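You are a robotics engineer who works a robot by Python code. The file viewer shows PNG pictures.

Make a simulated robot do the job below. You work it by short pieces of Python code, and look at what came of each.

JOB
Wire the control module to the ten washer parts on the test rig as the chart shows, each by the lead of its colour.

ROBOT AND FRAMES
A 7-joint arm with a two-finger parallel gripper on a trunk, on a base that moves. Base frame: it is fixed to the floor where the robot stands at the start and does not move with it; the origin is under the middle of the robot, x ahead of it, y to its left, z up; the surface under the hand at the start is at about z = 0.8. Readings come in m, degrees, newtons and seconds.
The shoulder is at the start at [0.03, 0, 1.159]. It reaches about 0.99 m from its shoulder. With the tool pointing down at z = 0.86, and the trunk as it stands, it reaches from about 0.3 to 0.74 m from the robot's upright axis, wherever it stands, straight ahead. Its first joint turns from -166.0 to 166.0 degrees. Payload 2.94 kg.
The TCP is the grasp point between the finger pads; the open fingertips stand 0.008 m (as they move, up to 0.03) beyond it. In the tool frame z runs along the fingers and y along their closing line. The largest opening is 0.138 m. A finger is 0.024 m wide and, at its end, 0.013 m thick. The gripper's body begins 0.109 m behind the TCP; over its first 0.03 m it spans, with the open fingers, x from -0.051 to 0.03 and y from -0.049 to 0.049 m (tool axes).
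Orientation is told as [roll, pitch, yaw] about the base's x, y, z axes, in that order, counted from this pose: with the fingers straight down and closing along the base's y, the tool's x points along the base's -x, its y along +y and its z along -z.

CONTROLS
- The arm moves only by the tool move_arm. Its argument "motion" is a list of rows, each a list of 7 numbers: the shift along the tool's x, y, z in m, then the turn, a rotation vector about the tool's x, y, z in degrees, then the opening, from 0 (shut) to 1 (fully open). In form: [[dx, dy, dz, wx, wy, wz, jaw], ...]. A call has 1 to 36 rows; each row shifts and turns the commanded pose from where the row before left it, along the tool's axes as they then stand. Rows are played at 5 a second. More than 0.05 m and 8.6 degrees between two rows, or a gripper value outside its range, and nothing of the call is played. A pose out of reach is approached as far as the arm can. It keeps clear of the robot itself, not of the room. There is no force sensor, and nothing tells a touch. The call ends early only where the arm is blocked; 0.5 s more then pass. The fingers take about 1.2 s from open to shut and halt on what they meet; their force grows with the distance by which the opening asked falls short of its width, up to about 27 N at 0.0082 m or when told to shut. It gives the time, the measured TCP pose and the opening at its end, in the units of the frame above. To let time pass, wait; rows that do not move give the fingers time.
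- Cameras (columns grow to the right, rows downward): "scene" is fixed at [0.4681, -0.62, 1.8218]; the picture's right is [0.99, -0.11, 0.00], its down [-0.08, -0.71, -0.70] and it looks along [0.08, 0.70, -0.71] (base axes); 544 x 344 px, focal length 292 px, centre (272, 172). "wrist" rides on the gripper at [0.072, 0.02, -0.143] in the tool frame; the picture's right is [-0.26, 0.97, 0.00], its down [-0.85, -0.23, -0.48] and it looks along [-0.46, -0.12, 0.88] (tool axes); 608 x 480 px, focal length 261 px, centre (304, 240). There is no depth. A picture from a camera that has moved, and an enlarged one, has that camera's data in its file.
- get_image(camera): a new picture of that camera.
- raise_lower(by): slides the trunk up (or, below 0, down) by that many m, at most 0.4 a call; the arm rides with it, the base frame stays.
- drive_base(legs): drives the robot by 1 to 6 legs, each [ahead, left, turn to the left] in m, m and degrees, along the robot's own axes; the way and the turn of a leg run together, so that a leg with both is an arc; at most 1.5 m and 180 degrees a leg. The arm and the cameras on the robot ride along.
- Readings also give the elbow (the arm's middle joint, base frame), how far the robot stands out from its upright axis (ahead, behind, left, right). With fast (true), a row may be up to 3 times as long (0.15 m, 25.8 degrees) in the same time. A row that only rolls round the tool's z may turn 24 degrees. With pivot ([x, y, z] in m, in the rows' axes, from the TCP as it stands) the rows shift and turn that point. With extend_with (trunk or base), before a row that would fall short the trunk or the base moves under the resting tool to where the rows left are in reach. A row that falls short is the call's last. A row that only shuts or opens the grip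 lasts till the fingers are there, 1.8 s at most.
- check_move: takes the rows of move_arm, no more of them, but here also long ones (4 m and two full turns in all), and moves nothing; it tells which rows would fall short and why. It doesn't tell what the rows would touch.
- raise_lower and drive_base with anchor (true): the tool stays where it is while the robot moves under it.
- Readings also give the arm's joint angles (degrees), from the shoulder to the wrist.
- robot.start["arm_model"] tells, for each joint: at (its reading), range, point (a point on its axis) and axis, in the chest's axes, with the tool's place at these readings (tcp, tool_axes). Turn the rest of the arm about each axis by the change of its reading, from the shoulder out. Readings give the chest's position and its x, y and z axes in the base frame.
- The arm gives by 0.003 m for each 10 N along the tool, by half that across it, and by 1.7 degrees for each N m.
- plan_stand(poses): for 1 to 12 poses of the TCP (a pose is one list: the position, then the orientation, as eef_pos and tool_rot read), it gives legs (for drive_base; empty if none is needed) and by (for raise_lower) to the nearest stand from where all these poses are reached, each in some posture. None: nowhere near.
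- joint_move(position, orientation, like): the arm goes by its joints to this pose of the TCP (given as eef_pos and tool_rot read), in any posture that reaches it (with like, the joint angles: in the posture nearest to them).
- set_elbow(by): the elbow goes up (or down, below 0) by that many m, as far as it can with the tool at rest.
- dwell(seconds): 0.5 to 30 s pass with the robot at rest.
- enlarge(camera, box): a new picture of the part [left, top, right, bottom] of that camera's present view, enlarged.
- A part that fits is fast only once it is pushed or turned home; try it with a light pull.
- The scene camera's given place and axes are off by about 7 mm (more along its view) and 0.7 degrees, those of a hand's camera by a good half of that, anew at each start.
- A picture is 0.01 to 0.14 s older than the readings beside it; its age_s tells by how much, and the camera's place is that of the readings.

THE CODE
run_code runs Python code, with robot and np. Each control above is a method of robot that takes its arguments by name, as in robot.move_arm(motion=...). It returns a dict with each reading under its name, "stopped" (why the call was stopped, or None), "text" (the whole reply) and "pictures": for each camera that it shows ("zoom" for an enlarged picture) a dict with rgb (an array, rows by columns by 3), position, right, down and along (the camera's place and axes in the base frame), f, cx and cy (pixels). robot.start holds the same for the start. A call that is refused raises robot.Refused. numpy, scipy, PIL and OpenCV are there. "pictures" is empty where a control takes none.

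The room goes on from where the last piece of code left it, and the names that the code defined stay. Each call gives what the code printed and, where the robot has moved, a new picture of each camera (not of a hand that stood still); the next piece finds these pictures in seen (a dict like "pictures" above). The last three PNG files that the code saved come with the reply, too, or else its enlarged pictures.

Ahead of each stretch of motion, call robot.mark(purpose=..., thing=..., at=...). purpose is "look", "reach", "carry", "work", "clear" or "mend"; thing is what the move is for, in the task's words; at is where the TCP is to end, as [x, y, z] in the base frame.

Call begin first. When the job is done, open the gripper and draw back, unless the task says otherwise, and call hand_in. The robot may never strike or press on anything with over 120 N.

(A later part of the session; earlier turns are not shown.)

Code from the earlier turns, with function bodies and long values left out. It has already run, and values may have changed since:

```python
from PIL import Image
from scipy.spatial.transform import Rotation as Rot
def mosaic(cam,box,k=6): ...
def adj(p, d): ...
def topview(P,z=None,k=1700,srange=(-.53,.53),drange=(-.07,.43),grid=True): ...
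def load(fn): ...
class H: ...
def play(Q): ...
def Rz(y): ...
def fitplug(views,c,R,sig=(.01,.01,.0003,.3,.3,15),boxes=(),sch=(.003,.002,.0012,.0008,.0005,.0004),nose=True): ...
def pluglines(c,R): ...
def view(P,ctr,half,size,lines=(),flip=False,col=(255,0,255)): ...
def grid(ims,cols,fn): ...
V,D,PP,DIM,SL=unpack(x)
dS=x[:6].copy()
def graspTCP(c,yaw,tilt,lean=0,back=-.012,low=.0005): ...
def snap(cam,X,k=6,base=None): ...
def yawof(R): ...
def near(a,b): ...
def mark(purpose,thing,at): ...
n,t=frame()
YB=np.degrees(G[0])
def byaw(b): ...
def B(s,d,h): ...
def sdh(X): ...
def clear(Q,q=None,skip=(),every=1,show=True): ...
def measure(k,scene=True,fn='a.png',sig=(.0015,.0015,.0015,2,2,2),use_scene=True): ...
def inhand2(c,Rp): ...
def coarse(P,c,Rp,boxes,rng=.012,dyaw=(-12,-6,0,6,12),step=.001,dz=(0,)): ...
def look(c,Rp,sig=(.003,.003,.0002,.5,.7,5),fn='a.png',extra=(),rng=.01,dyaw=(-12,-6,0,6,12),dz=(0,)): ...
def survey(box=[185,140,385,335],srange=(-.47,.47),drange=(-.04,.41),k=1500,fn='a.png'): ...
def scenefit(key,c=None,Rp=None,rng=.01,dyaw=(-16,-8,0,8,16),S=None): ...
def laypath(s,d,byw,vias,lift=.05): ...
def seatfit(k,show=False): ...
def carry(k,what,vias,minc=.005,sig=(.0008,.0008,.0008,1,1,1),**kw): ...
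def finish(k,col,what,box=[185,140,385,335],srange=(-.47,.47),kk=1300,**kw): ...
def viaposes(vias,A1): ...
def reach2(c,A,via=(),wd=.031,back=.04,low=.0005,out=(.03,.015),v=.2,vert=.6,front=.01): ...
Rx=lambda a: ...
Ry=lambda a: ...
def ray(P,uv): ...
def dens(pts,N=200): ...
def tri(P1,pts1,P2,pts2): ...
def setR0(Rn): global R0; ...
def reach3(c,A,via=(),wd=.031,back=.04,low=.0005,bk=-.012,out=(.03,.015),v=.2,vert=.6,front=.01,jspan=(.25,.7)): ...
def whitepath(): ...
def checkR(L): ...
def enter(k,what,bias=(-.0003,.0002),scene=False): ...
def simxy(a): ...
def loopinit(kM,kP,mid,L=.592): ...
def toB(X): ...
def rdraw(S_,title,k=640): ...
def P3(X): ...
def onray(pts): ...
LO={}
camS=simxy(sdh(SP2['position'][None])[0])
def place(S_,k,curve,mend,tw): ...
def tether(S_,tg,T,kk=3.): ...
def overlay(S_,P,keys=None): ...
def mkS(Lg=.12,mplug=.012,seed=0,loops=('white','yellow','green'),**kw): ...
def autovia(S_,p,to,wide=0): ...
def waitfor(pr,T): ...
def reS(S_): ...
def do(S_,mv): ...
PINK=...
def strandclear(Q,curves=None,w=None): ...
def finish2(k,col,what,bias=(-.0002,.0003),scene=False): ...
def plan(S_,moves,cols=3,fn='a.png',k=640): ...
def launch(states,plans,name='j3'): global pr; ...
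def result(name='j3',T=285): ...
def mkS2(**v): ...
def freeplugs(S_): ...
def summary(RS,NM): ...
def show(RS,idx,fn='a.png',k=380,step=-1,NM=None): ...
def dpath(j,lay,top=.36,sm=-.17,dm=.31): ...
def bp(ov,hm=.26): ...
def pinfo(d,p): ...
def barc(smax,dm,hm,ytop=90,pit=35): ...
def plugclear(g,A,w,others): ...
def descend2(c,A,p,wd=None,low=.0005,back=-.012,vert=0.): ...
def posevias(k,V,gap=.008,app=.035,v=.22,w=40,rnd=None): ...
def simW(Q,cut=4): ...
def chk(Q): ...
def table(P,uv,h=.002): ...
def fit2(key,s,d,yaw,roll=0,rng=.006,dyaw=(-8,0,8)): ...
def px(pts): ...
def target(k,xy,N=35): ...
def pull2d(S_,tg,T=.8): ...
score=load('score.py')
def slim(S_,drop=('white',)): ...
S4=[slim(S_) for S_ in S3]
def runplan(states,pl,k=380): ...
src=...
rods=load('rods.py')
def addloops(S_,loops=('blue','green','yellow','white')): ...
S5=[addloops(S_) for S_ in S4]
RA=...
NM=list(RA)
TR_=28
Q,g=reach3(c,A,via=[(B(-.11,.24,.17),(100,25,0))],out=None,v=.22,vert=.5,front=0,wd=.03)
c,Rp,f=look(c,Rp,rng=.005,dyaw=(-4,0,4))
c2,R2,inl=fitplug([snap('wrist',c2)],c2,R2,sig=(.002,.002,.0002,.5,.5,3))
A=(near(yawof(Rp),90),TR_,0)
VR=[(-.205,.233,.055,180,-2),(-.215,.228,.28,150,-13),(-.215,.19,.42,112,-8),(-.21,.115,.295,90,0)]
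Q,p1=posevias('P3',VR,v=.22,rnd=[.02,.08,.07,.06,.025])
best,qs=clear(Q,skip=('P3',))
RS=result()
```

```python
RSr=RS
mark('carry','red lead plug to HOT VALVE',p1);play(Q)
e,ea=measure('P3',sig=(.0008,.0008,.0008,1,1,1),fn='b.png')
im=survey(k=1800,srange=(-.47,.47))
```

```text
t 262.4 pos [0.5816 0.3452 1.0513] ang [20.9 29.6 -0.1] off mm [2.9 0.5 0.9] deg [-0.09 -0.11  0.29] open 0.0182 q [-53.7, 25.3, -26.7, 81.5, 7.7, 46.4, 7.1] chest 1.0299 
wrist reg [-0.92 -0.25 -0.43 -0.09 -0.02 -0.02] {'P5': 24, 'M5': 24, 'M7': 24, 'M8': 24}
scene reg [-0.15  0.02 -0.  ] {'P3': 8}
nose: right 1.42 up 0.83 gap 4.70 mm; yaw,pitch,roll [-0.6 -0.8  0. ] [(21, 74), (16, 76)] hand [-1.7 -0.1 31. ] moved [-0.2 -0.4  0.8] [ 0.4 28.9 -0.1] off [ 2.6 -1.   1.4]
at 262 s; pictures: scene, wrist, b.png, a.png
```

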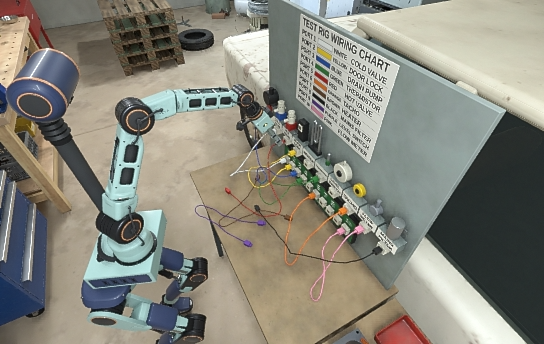

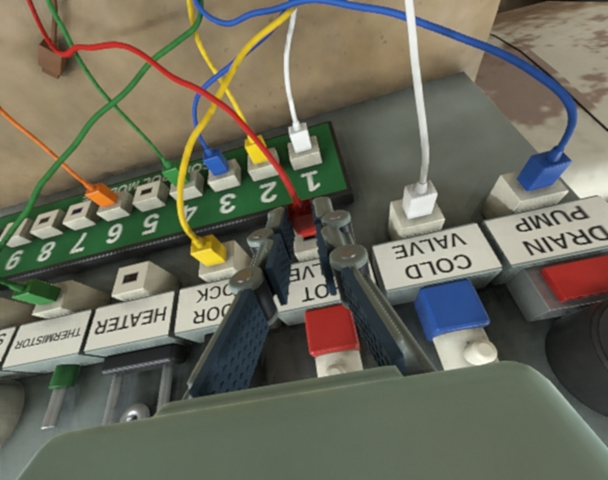

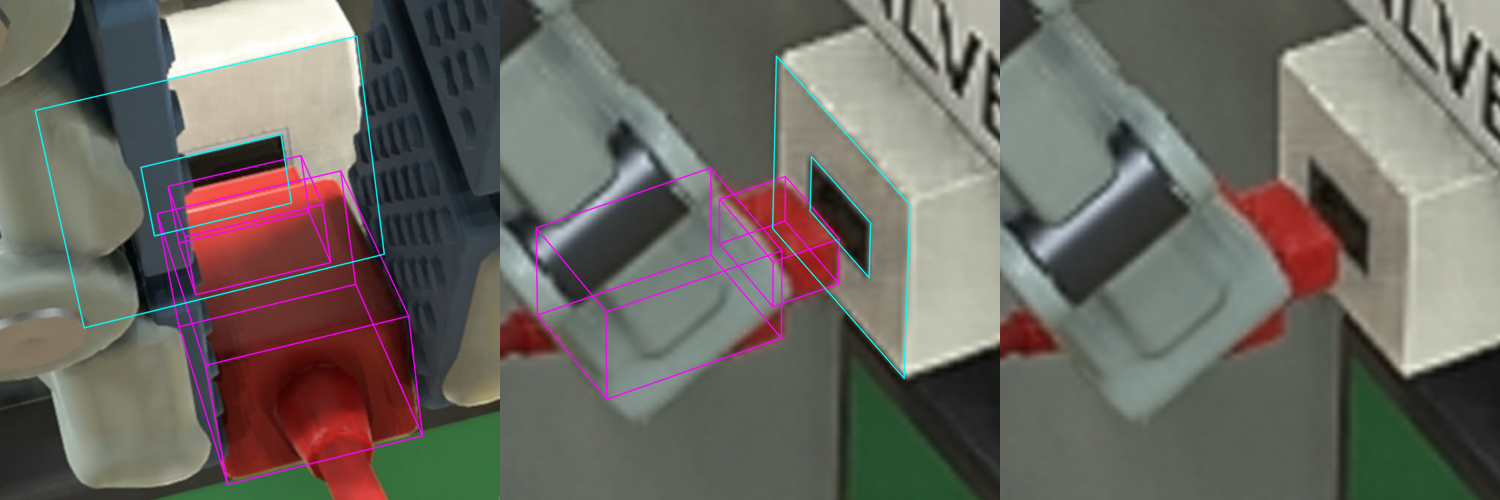

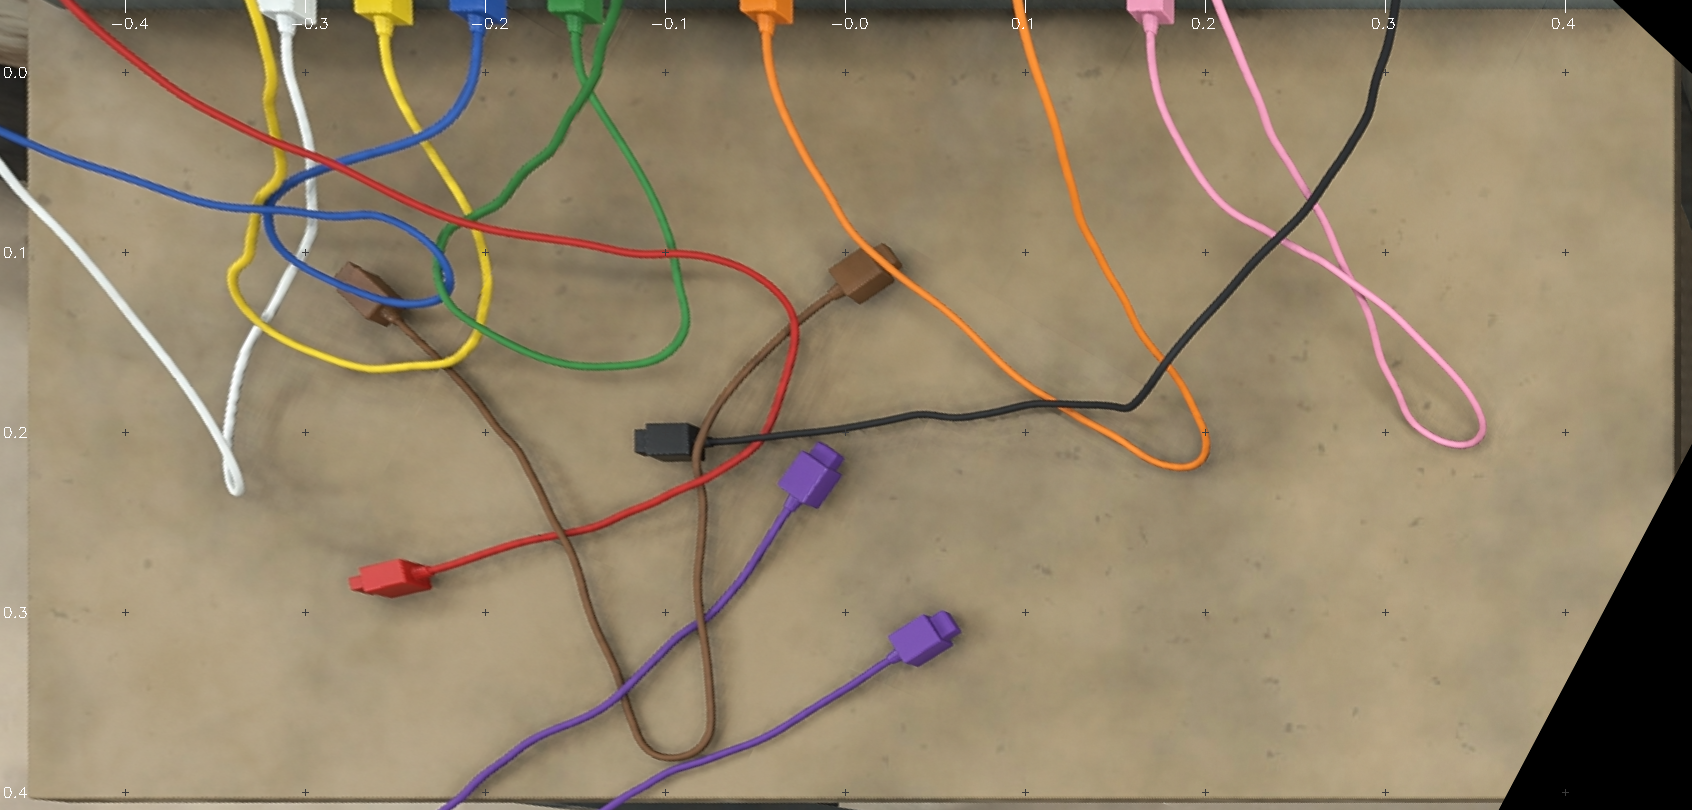

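```python
finish2('P3','red','red lead plug into HOT VALVE',bias=(-.0002,.0005))
a=np.array(Image.open('a.png'));Image.fromarray(a).save('b.png')
SN=adj(mosaic('scene',[190,160,330,280]),dS);Image.fromarray(SN['rgb']).resize((1680,1440),Image.LANCZOS).save('a.png')
SNc=adj(mosaic('scene',[185,140,385,335]),dS);Image.fromarray(topview(SNc,srange=(-.32,.4),drange=(0,.48),k=2600)).save('c.png')
```

```text
t 263.6 pos [0.5908 0.3502 1.0514] ang [21.3 29.1 -0.1] off mm [-0.9 -0.9  1.9] deg [-0.06  0.16 -0.36] open 0.0182 q [-52.4, 27.0, -26.1, 78.6, 8.6, 48.4, 6.6] chest 1.0293 
wrist reg [ 0.14  0.34 -0.    0.08 -0.15  0.03] {'P5': 24, 'M5': 24, 'M7': 24, 'M8': 24}
nose: right 0.43 up 0.70 gap -1.37 mm; yaw,pitch,roll [-0.8  0.2  0. ] [(24, 74)] hand [-1.7 -0.1 31. ] moved [0.1 0.1 0.1] [ 0.7 29.1  0. ] off [-1.  -2.8  1.9]
  lag 4.0
t 265.2 pos [0.5932 0.3511 1.0514] ang [21.3 29.1 -0.1] off mm [ 2.4 -0.1  2.2] deg [ 0.32 -0.34 -0.36] open 0.0182 q [-52.0, 27.5, -25.9, 77.9, 8.7, 47.9, 6.6] chest 1.0302 
wrist reg [-0.75 -0.6  -0.04 -0.05  0.05  0.02] {'P5': 24, 'M5': 24, 'M7': 24, 'M8': 24}
scene reg [0. 0. 0.] {}
nose: right 0.37 up 0.76 gap -8.37 mm; yaw,pitch,roll [-0.9 -0.3 -0.1] [(19, 74)] hand [-1.7 -0.1 31. ] moved [0. 0. 0.] [ 0.6 29.1  0.2] off [ 2.9 -1.2  1.7]
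  pull lag -0.2
at 265 s; pictures: scene, wrist, b.png, a.png, c.png
```

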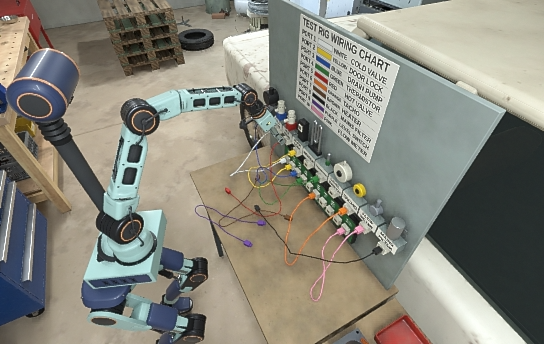

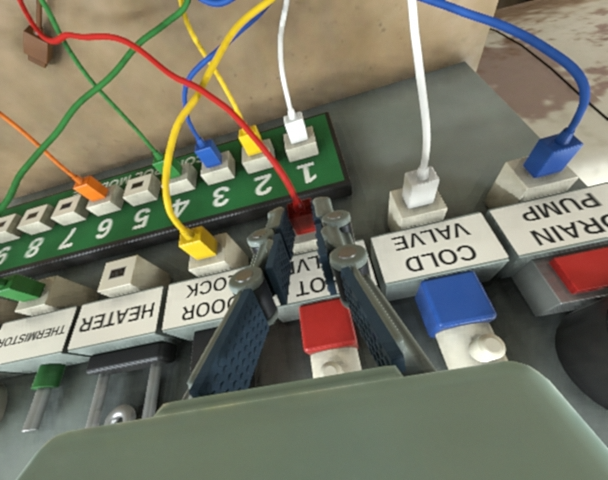

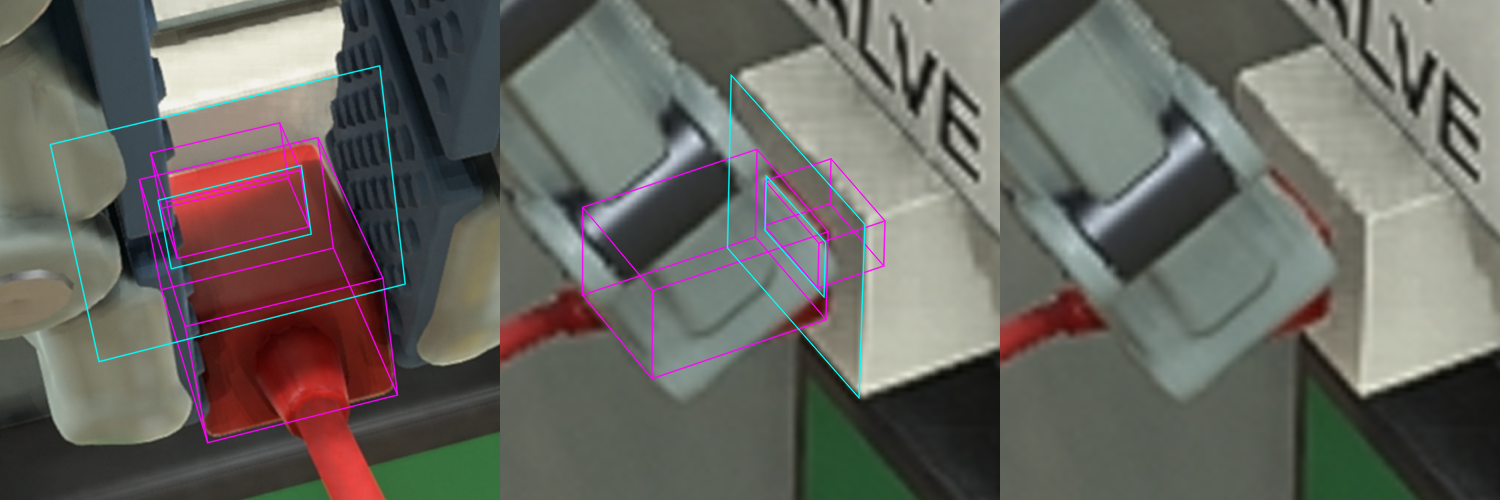

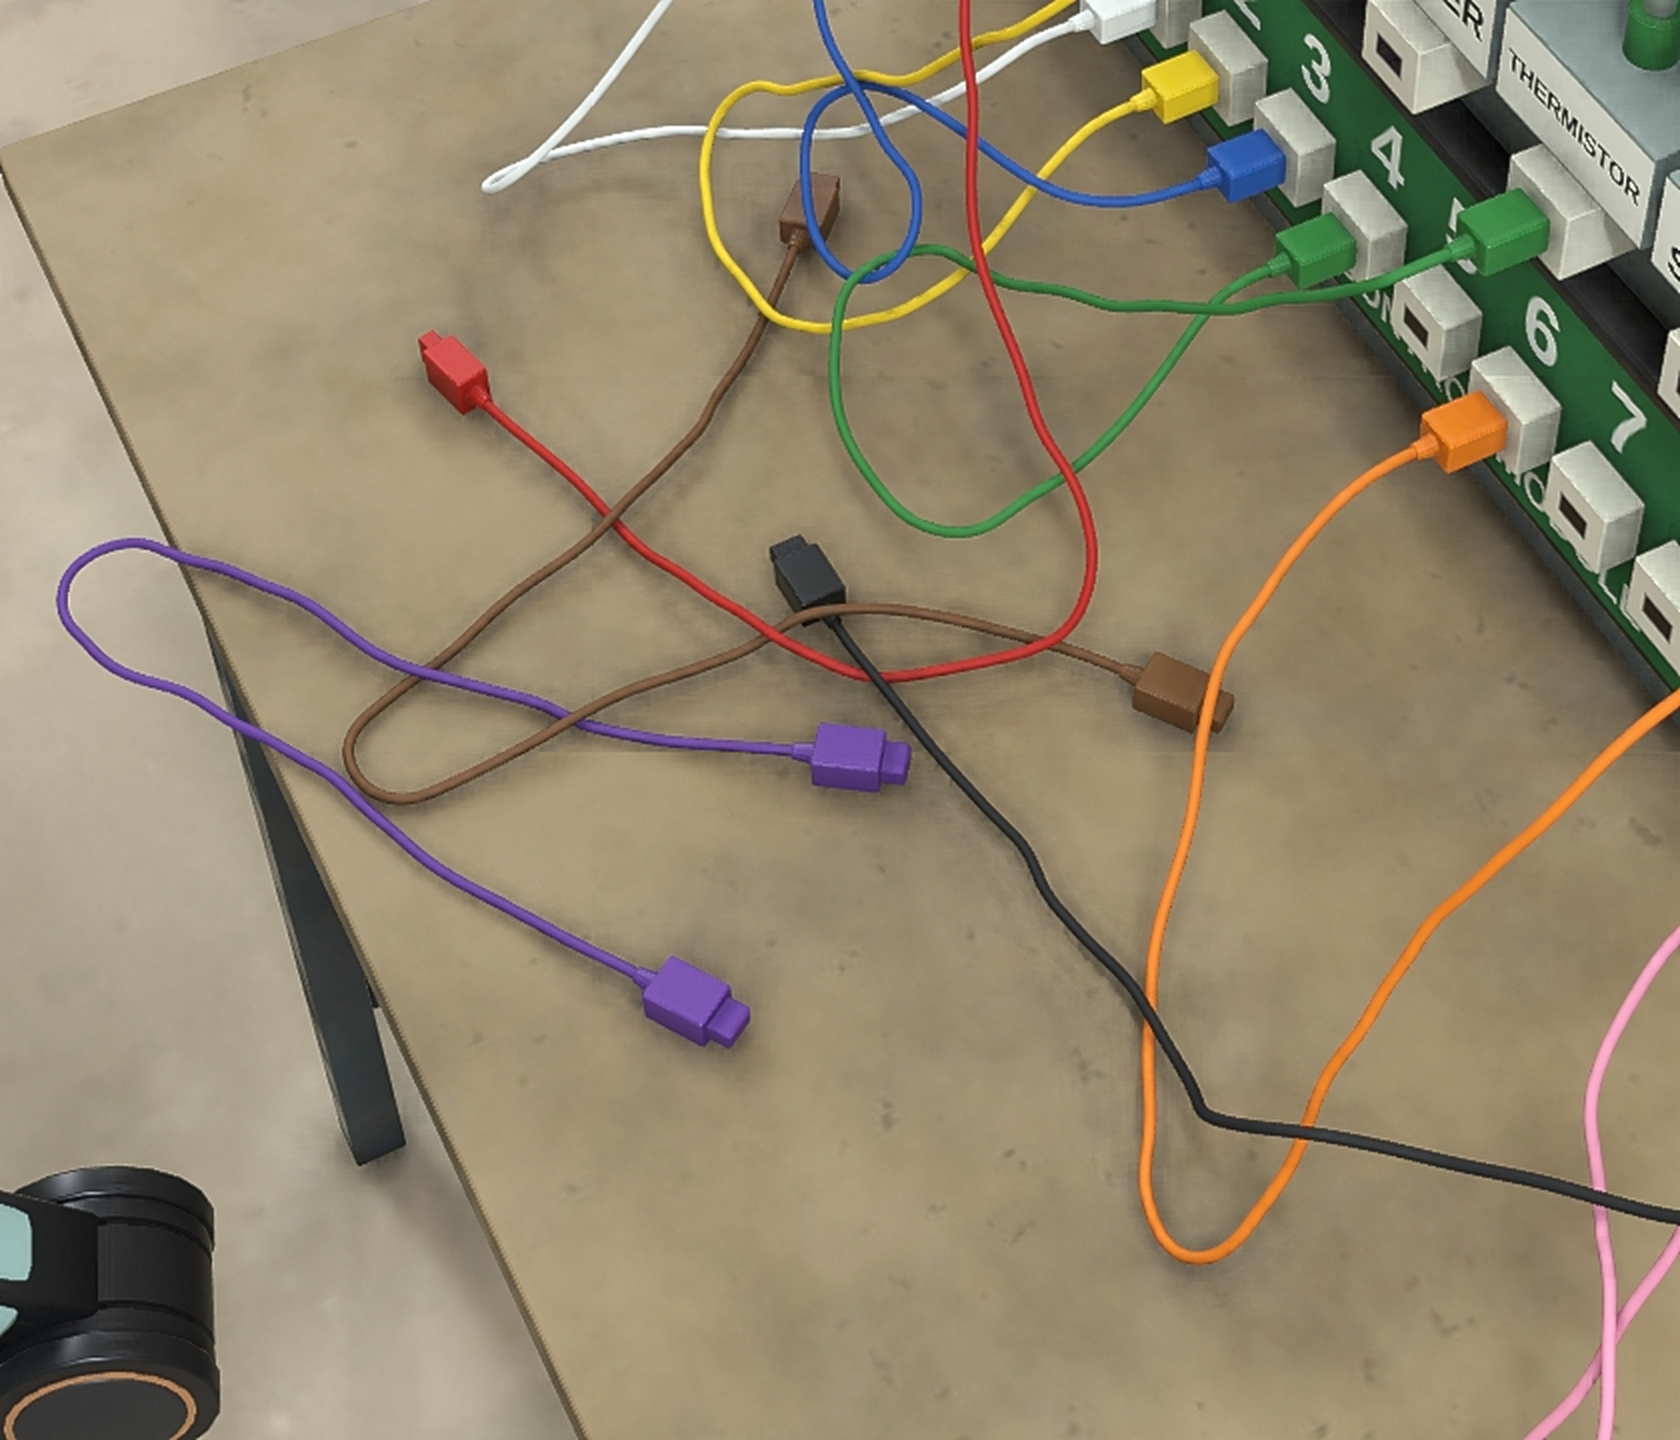

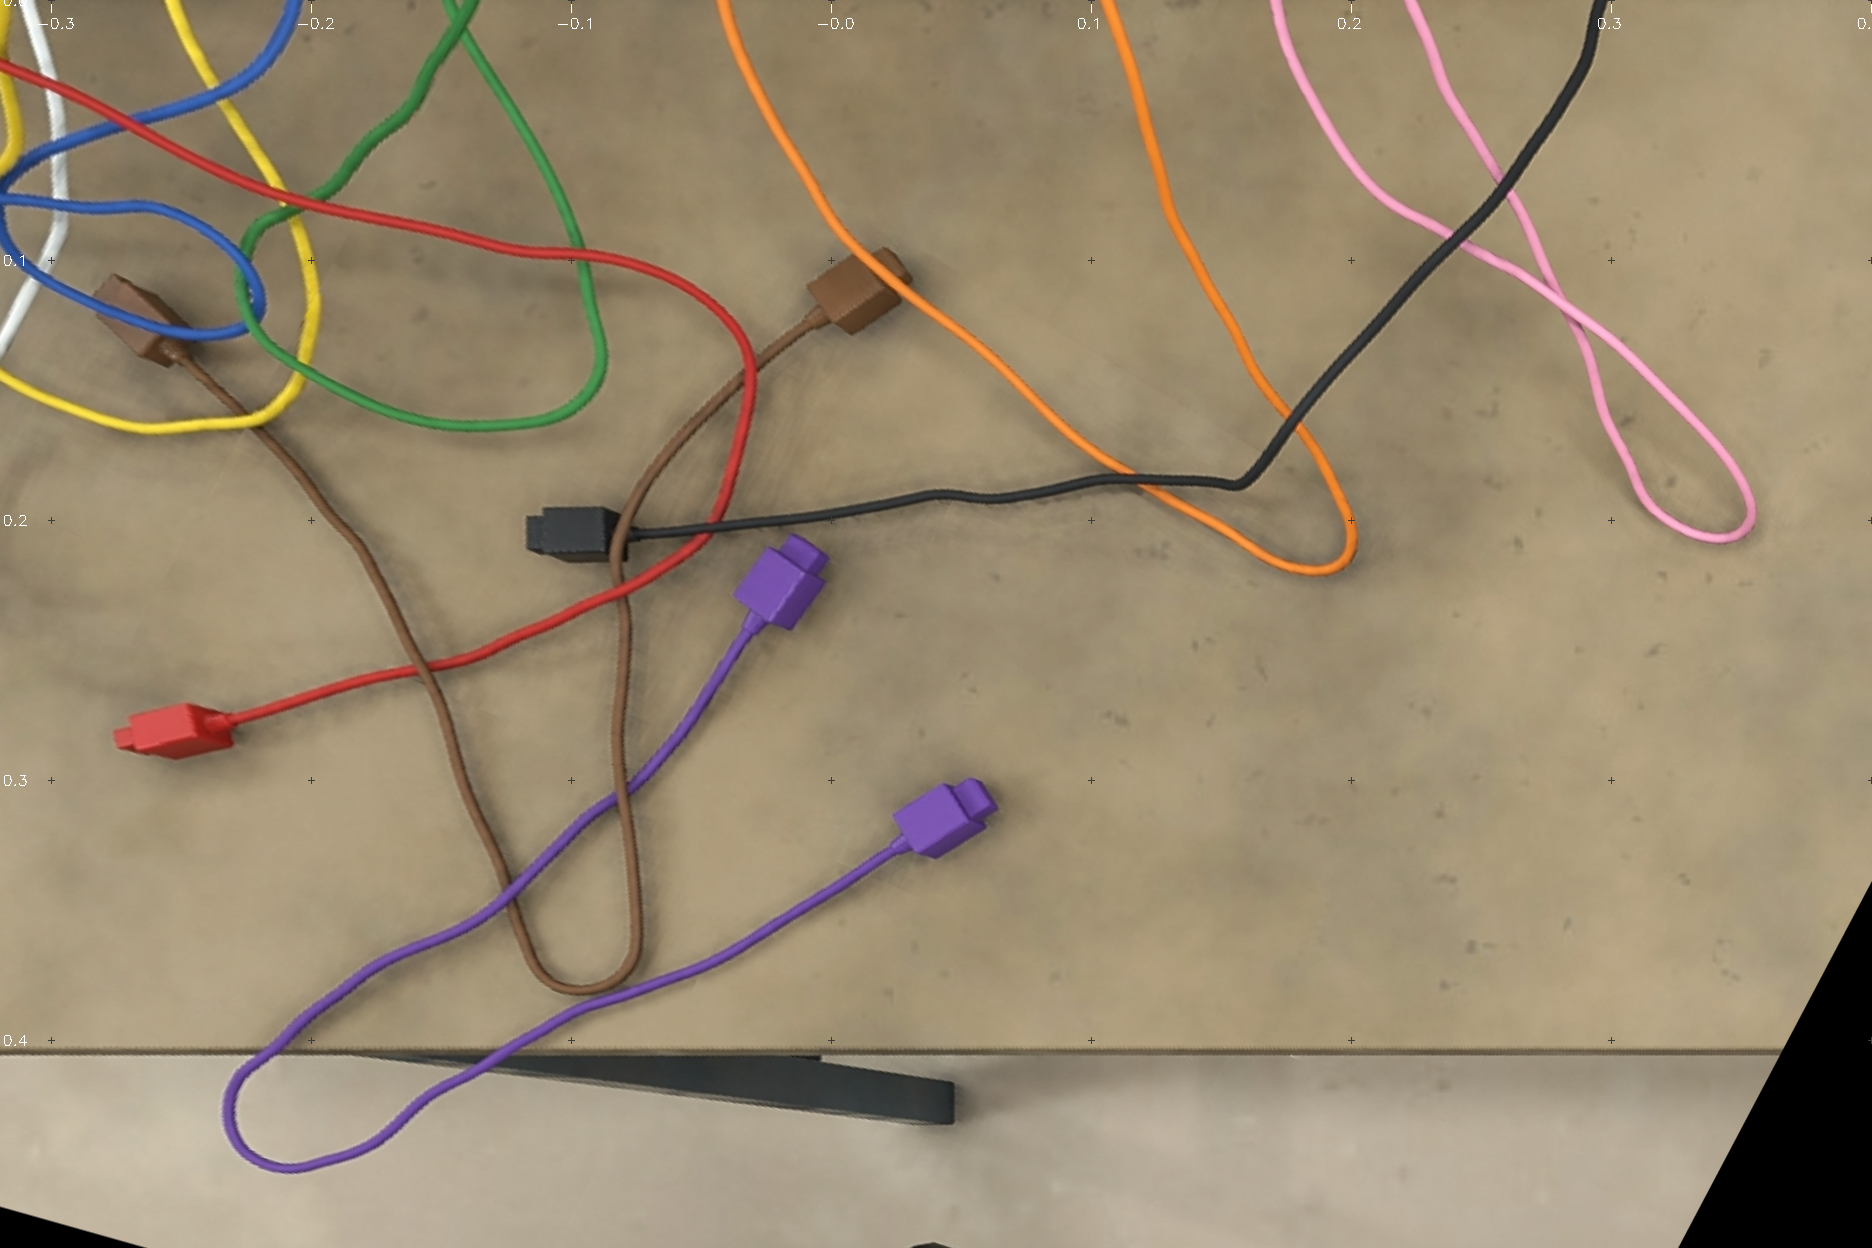

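```python
mark('work','red lead plug in HOT VALVE',H.p-.0013*n);play([(H.p-.0013*n,H.a,0)])
e,ea=measure('P3',sig=(.0005,.0005,.0005,.8,.8,.8),use_scene=False);print('  pull lag %.1f'%((H.off0-(H.tool[0]-H.p))@n*1e3))
```

```text
t 265.4 pos [0.592  0.3507 1.0514] ang [21.3 29.1 -0.1] off mm [3.5 0.3 2.1] deg [ 0.27 -0.46 -0.31] open 0.0182 q [-52.2, 27.4, -26.0, 78.2, 8.6, 47.6, 6.6] chest 1.0302 
wrist reg [-0.03 -0.12 -1.18 -0.02 -0.02  0.08] {'P5': 24, 'M5': 24, 'M7': 24, 'M8': 24}
scene reg [0. 0. 0.] {}
nose: right 0.37 up 0.85 gap -8.31 mm; yaw,pitch,roll [-0.9 -0.6 -0.2] [(22, 74)] hand [-1.7 -0.1 31.1] moved [0.  0.  0.1] [ 0.7 29.   0.3] off [ 4.  -0.8  1.6]
  pull lag -1.3
at 265 s; pictures: scene, wrist, a.png
```

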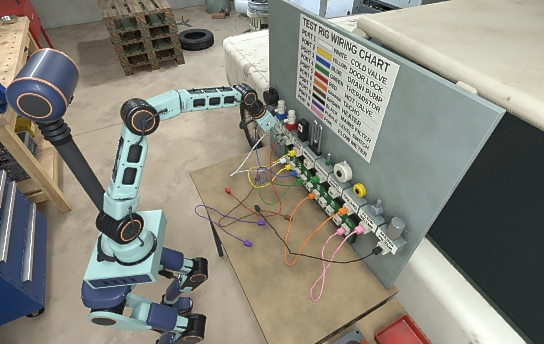

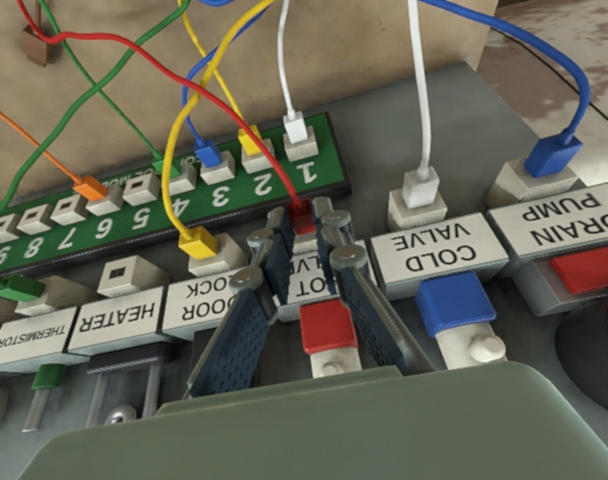

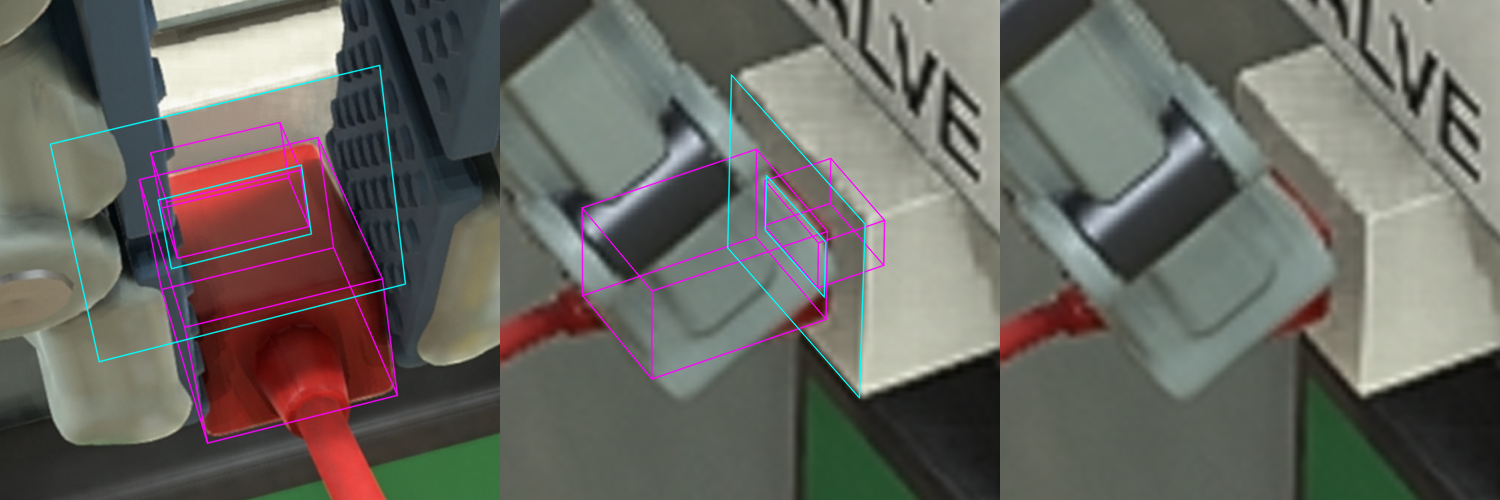

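```python
def sfit(key,s,d,yaw,roll=0,rng=.006,dyaw=(-8,0,8),rs=3):
    c=B(s,d,DIM[1 if roll%180 else 2]/2);Rp=Rz(byaw(yaw))@Rx(roll);S=snap('scene',c);res=[]
    for sc,c1,R1 in coarse(S,c,Rp,(),rng,dyaw)[:4]: res.append(fitplug([S],c1,R1,sig=(.003,.003,.0003,rs,3,3),sch=(.0015,.001,.0008)))
    c,Rp,inl=max(res,key=lambda r:r[2][0][0]);PP[key]=(c,Rp);print(key,sdh(c[None])[0].round(4),Rot.from_matrix(Rz(90-YB)@Rp).as_euler('ZYX',degrees=True).round(1),inl)
    return view(S,c,.03,310,pluglines(c,Rp))
ims=[sfit(*a) for a in (('red1',-.243,.283,192,-90),('black2',-.092,.206,180),('brown2',.008,.114,33),('brown1',-.262,.125,135),('purple2',-.018,.225,57),('purple1',.042,.316,32))];grid(ims,6,'b.png')
def pxs(pts):
    a=np.array(pts,float);s=a[:,0]/2600-.32;d=a[:,1]/2600;h=a[:,2] if a.shape[1]>2 else s*0+.003;f=(h-.003)/camS[2]
    return np.c_[s+(camS[0]-s)*f,-d+(camS[1]+d)*f,h]
OBS3=dict(red=np.vstack([pxs([(232,720,.008),(300,700,.004),(370,679,.002),(425,667,.002),(480,652,.004),(550,621,.008),(620,591,.012),(680,560,.013),(715,520,.016),(735,460,.025),(750,390,.04),(745,340,.052),(700,292,.068),(640,263,.08),(580,254,.088),(500,246,.097),(400,222,.11),(300,203,.122),(200,163,.145),(100,108,.172),(0,65,.195)]),[[-.205,-.06,.218],[-.21,-.041,.2245]]]),
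brown=pxs([(185,358,.006),(250,420,.002),(310,490,.002),(355,540,.002),(395,615,.004),(425,670,.006),(445,725,.004),(470,810,.002),(505,890,.002),(525,950,.002),(550,984,.002),(590,990,.002),(625,972,.002),(636,930,.002),(630,860,.004),(621,795,.006),(618,730,.004),(625,640,.004),(619,590,.007),(617,550,.012),(632,497,.012),(680,435,.008),(745,375,.005),(810,322,.006)]),
purple=pxs([(898,847),(840,885),(770,926),(710,962),(640,990),(580,1008),(520,1046),(470,1078),(420,1105),(375,1145),(310,1166),(260,1160),(232,1128),(238,1080),(280,1042),(330,998),(385,960),(470,922),(510,893),(570,830),(622,795),(680,735),(720,675),(750,628)]))
print({k:np.linalg.norm(np.diff(v,axis=0),axis=1).sum().round(3) for k,v in OBS3.items()})
def target3(k,X,N=35,fixed=()):
    P=rods.rs(X,N-4)[:,:2];e=[]
    for p in (k+'1',k+'2'):
        y=np.pi/2 if p in fixed else np.radians(yawof(PP[p][1])-YB+90);e.append(np.array([np.cos(y),np.sin(y)])*.017)
    return np.vstack([P[0]+2*e[0],P[0]+e[0],P,P[-1]+e[1],P[-1]+2*e[1]])
def pullto(S_,tg,plugs={},rolls={},T=1.):
    I=[S_.keys.index(k)*S_.n+np.arange(S_.n) for k in tg];X=list(tg.values())
    for p in plugs:
        c_,R_=PP[p];x=simxy(sdh(c_[None])[0])[:2];y=np.radians(yawof(R_)-YB+90);I.append(S_.idx(p));X.append(x+np.array([.015,-.002,-.019])[:,None]*[np.cos(y),np.sin(y)])
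    I=np.concatenate(I);X=np.vstack(X);X0=S_.x[I,:2].copy();N=int(T/S_.dt);fr=(S_.w[I]>0)[:,None]
    for i in range(N):
        g_=X0+(X-X0)*min(1,1.6*i/N);S_.v[I,:2]+=((g_-S_.x[I,:2])*6000-S_.v[I,:2]*60)*S_.dt*fr
        if i%10==0:
            for p,r in rolls.items():
                R_=S_.pose(p)[1];e=np.radians((r-np.degrees(np.arctan2(R_[2,1],R_[2,2]))+180)%360-180);E=S_.edg(p);S_.u[E]=S_.u[E]@Rot.from_rotvec(R_[:,0]*np.clip(e,-.03,.03)).as_matrix().T
        S_.step()
    S_.run(.4);return np.sqrt(((X-S_.x[I,:2])**2).sum(1).mean())
launch(S5,[[('red2','P',RA['lo'])]]);RS=result();S6=[]
for v in RS[0]:
    S_=reS(v[-1][2]);e=pullto(S_,{k:target3(k,X,fixed=('red2',)) for k,X in OBS3.items()},['black2'],{'red1':-90,'black2':180});S6.append(S_)
    print(round(e*1e3,1),[score.cross(S_,a,b) for a,b in(('red','brown'),('brown','purple'),('brown','black'),('red','black'))],pinfo(S_,'black2'),pinfo(S_,'red1'))
grid([rdraw(S_,'',k=640) for S_ in S6],3,'a.png')
```

```text
red1 [-0.2451  0.2826  0.0089] [-167.1   -0.1  -90.1] [(65, 73)]
black2 [-0.0923  0.2067  0.0067] [-179.5   -0.1    0.5] [(72, 78)]
brown2 [0.0111 0.1143 0.0067] [37.9  2.6  1. ] [(76, 99)]
brown1 [-0.2603  0.1261  0.0067] [135.9  -0.4  -0.8] [(66, 77)]
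purple2 [-0.0179  0.2274  0.0067] [55.   0.6  1.7] [(98, 99)]
purple1 [0.0435 0.3164 0.0067] [33.5  0.9  0.9] [(89, 100)]
{'red': np.float64(0.61), 'brown': np.float64(0.591), 'purple': np.float64(0.58)}

9.4 ['-++', '-+', '+', '-'] (-9, 20, -168, 178) (-24, 28, -172, -3)
10.4 ['-++', '-+', '+', '-'] (-9, 20, -168, 177) (-24, 28, -173, -4)
10.3 ['-++', '-+', '+', '-'] (-9, 20, -168, 177) (-24, 28, -173, -4)
8.8 ['-++', '-+', '+', '-'] (-9, 20, -168, 178) (-24, 28, -171, -3)
9.9 ['-++', '-+', '-', '-'] (-8, 20, -166, 179) (-24, 28, -168, -2)
at 265 s; pictures: b.png, a.png
```

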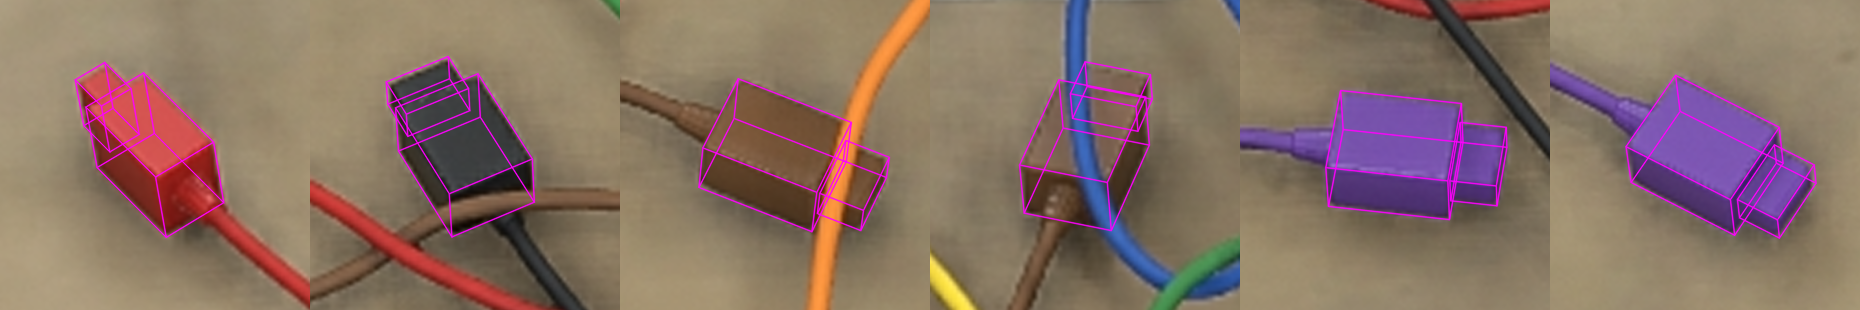

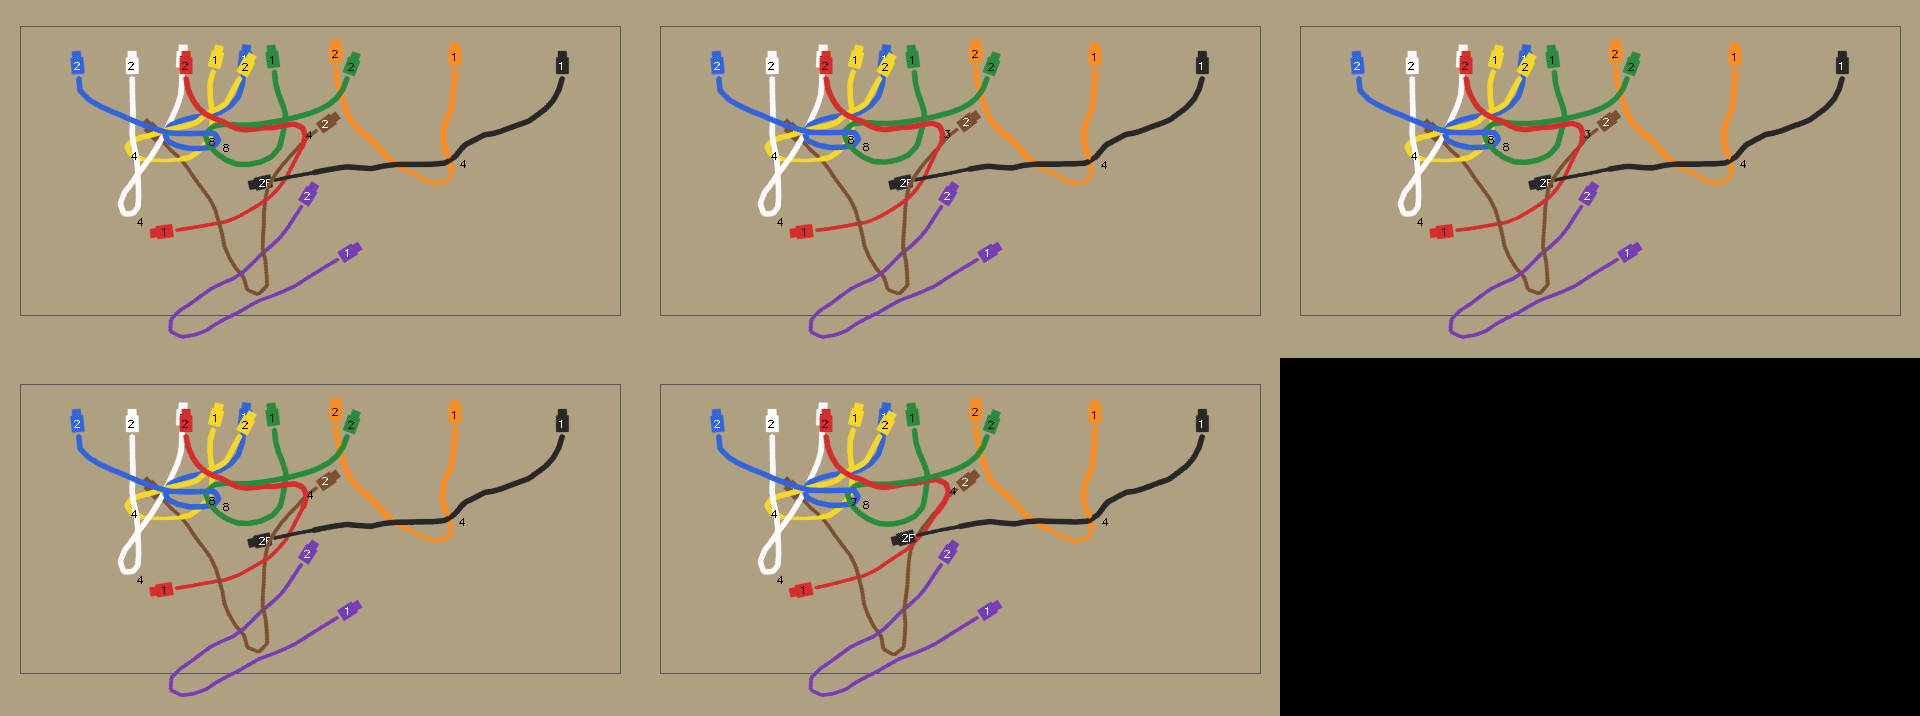

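```python
import inspect, time
import os
import re
alltxt={f:open(f).read() for f in sorted(os.listdir('.')) if f.startswith('lib') and f.endswith('.py')}
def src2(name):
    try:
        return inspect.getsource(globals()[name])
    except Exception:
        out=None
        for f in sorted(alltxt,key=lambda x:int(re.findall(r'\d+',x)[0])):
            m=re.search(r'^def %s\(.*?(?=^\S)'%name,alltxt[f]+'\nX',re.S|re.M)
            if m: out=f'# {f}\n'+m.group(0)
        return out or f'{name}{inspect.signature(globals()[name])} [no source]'
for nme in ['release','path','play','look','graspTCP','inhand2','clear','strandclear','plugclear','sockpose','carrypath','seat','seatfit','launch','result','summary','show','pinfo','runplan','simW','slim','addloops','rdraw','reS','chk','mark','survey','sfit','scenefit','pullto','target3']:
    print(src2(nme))
```

```text
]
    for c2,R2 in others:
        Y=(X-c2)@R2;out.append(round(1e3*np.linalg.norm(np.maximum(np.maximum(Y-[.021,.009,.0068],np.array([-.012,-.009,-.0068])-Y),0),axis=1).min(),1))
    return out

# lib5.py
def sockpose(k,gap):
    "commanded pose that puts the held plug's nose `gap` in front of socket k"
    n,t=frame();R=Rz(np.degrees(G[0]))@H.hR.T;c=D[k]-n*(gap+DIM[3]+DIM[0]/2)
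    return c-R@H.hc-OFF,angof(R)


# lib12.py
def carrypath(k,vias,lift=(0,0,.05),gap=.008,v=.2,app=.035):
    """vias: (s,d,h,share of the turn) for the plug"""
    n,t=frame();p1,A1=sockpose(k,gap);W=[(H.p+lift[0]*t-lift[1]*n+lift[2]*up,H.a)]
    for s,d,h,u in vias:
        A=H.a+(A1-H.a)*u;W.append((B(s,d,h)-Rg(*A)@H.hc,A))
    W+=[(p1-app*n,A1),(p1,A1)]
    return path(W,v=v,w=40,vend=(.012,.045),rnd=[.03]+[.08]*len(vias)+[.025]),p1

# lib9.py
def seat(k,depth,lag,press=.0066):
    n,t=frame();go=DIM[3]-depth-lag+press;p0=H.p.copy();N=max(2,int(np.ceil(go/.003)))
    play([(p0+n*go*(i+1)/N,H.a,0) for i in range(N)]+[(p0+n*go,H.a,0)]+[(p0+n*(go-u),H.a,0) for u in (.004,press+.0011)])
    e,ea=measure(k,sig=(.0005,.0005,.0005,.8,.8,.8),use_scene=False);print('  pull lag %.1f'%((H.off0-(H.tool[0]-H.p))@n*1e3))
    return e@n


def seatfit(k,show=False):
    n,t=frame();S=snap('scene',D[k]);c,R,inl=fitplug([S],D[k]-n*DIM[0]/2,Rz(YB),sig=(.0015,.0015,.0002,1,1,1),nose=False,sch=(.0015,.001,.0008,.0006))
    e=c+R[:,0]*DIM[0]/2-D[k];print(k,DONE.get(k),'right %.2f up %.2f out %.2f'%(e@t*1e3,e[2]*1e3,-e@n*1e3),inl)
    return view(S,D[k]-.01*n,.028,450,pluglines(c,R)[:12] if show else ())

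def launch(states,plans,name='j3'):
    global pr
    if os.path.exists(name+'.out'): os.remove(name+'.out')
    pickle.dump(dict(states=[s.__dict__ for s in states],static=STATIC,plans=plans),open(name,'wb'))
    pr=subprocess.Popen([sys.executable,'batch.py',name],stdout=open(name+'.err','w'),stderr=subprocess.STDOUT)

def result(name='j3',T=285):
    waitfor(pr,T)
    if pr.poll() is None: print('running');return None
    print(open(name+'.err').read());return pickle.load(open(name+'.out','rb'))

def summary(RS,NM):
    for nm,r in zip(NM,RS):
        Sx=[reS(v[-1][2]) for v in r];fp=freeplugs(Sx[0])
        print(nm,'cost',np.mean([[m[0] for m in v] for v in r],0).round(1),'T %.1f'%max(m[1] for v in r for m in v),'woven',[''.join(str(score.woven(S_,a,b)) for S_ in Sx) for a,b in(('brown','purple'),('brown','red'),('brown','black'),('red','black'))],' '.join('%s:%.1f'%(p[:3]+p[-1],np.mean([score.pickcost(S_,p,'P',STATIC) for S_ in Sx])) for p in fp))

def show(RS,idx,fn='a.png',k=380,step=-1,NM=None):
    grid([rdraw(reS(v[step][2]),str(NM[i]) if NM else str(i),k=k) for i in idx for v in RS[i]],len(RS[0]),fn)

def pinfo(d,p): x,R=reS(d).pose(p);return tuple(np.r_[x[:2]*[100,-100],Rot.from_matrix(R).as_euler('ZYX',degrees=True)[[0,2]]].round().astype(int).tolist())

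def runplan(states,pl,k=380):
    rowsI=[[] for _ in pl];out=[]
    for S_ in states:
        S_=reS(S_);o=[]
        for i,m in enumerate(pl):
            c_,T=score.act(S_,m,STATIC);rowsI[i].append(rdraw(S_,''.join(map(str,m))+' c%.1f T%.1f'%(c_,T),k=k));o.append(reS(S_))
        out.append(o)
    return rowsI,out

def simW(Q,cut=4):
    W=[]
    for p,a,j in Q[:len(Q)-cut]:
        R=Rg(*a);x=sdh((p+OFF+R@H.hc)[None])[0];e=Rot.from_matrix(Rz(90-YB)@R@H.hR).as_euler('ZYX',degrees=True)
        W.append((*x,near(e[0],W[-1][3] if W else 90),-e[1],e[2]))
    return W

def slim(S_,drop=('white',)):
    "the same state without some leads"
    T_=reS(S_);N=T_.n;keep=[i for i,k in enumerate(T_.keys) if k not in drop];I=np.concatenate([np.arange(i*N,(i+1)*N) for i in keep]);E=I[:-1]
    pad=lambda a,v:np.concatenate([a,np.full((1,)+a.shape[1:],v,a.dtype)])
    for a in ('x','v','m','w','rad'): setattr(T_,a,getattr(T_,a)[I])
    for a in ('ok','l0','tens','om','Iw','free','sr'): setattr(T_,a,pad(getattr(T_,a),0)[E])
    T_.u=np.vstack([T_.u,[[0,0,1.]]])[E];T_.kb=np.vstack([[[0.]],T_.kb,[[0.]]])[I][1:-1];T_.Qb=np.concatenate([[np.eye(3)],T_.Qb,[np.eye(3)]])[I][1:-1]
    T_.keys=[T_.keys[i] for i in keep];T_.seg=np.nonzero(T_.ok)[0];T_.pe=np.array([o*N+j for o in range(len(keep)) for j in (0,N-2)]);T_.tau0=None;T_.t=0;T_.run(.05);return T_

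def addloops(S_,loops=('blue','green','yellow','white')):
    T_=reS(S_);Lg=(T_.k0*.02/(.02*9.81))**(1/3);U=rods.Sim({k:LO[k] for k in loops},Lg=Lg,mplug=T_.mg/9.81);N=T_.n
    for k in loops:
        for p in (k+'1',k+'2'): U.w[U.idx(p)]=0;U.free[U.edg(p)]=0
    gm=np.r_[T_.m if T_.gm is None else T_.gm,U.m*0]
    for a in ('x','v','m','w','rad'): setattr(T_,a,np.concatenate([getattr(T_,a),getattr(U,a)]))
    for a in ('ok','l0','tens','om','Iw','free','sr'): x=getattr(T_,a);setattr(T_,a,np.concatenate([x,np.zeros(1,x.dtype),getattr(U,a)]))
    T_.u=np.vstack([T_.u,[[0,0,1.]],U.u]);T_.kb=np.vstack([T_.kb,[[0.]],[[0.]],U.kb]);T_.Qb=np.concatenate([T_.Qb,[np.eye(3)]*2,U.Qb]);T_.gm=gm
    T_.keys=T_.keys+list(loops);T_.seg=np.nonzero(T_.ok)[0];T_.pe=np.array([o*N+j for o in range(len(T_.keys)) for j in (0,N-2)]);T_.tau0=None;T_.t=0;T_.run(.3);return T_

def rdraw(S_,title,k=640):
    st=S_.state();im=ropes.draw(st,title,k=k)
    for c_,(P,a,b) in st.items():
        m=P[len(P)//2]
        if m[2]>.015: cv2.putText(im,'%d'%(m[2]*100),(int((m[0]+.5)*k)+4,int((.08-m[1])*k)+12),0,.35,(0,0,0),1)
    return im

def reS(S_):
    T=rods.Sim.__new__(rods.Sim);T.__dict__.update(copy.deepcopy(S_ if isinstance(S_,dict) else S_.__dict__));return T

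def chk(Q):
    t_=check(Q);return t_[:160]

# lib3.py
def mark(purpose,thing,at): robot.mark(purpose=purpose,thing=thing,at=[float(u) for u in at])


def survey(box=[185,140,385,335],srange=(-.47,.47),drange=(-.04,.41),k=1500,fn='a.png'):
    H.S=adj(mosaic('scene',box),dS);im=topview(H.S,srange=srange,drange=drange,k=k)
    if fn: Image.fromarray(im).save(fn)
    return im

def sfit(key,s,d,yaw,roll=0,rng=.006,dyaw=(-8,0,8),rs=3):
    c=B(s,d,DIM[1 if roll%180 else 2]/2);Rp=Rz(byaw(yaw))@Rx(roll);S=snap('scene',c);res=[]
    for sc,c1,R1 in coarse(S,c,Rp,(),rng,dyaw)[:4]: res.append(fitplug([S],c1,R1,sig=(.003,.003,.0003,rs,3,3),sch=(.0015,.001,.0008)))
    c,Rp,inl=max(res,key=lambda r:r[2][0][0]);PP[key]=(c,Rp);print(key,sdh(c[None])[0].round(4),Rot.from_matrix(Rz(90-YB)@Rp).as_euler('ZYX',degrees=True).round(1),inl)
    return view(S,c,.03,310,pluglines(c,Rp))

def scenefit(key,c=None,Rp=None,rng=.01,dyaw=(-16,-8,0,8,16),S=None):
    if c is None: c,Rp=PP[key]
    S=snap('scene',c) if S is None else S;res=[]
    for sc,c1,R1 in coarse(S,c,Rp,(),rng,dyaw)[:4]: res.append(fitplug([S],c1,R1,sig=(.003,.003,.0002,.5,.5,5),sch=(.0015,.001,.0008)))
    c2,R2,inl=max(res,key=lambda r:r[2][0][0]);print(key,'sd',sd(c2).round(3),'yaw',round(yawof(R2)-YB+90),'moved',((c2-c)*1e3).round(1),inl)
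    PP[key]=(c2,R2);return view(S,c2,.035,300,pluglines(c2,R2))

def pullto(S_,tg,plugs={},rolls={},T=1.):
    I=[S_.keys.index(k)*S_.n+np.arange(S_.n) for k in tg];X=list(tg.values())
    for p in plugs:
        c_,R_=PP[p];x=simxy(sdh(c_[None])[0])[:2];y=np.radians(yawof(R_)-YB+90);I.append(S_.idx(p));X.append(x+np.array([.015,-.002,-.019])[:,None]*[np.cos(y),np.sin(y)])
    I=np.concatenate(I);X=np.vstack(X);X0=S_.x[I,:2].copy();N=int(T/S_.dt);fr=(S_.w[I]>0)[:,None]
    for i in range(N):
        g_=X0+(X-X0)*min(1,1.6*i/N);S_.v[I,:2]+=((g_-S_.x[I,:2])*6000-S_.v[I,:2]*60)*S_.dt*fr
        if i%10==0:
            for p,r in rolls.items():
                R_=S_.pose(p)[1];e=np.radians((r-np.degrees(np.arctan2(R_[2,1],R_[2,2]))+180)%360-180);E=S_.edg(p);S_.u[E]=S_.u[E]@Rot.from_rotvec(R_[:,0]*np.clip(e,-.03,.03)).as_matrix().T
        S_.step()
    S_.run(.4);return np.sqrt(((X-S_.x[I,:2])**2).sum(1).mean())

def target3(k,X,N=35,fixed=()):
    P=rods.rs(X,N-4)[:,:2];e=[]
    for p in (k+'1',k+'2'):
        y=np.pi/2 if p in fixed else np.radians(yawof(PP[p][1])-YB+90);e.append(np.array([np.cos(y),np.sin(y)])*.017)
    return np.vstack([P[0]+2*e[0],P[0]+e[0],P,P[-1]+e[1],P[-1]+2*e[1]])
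at 265 s; pictures: none, as the robot has not moved
```

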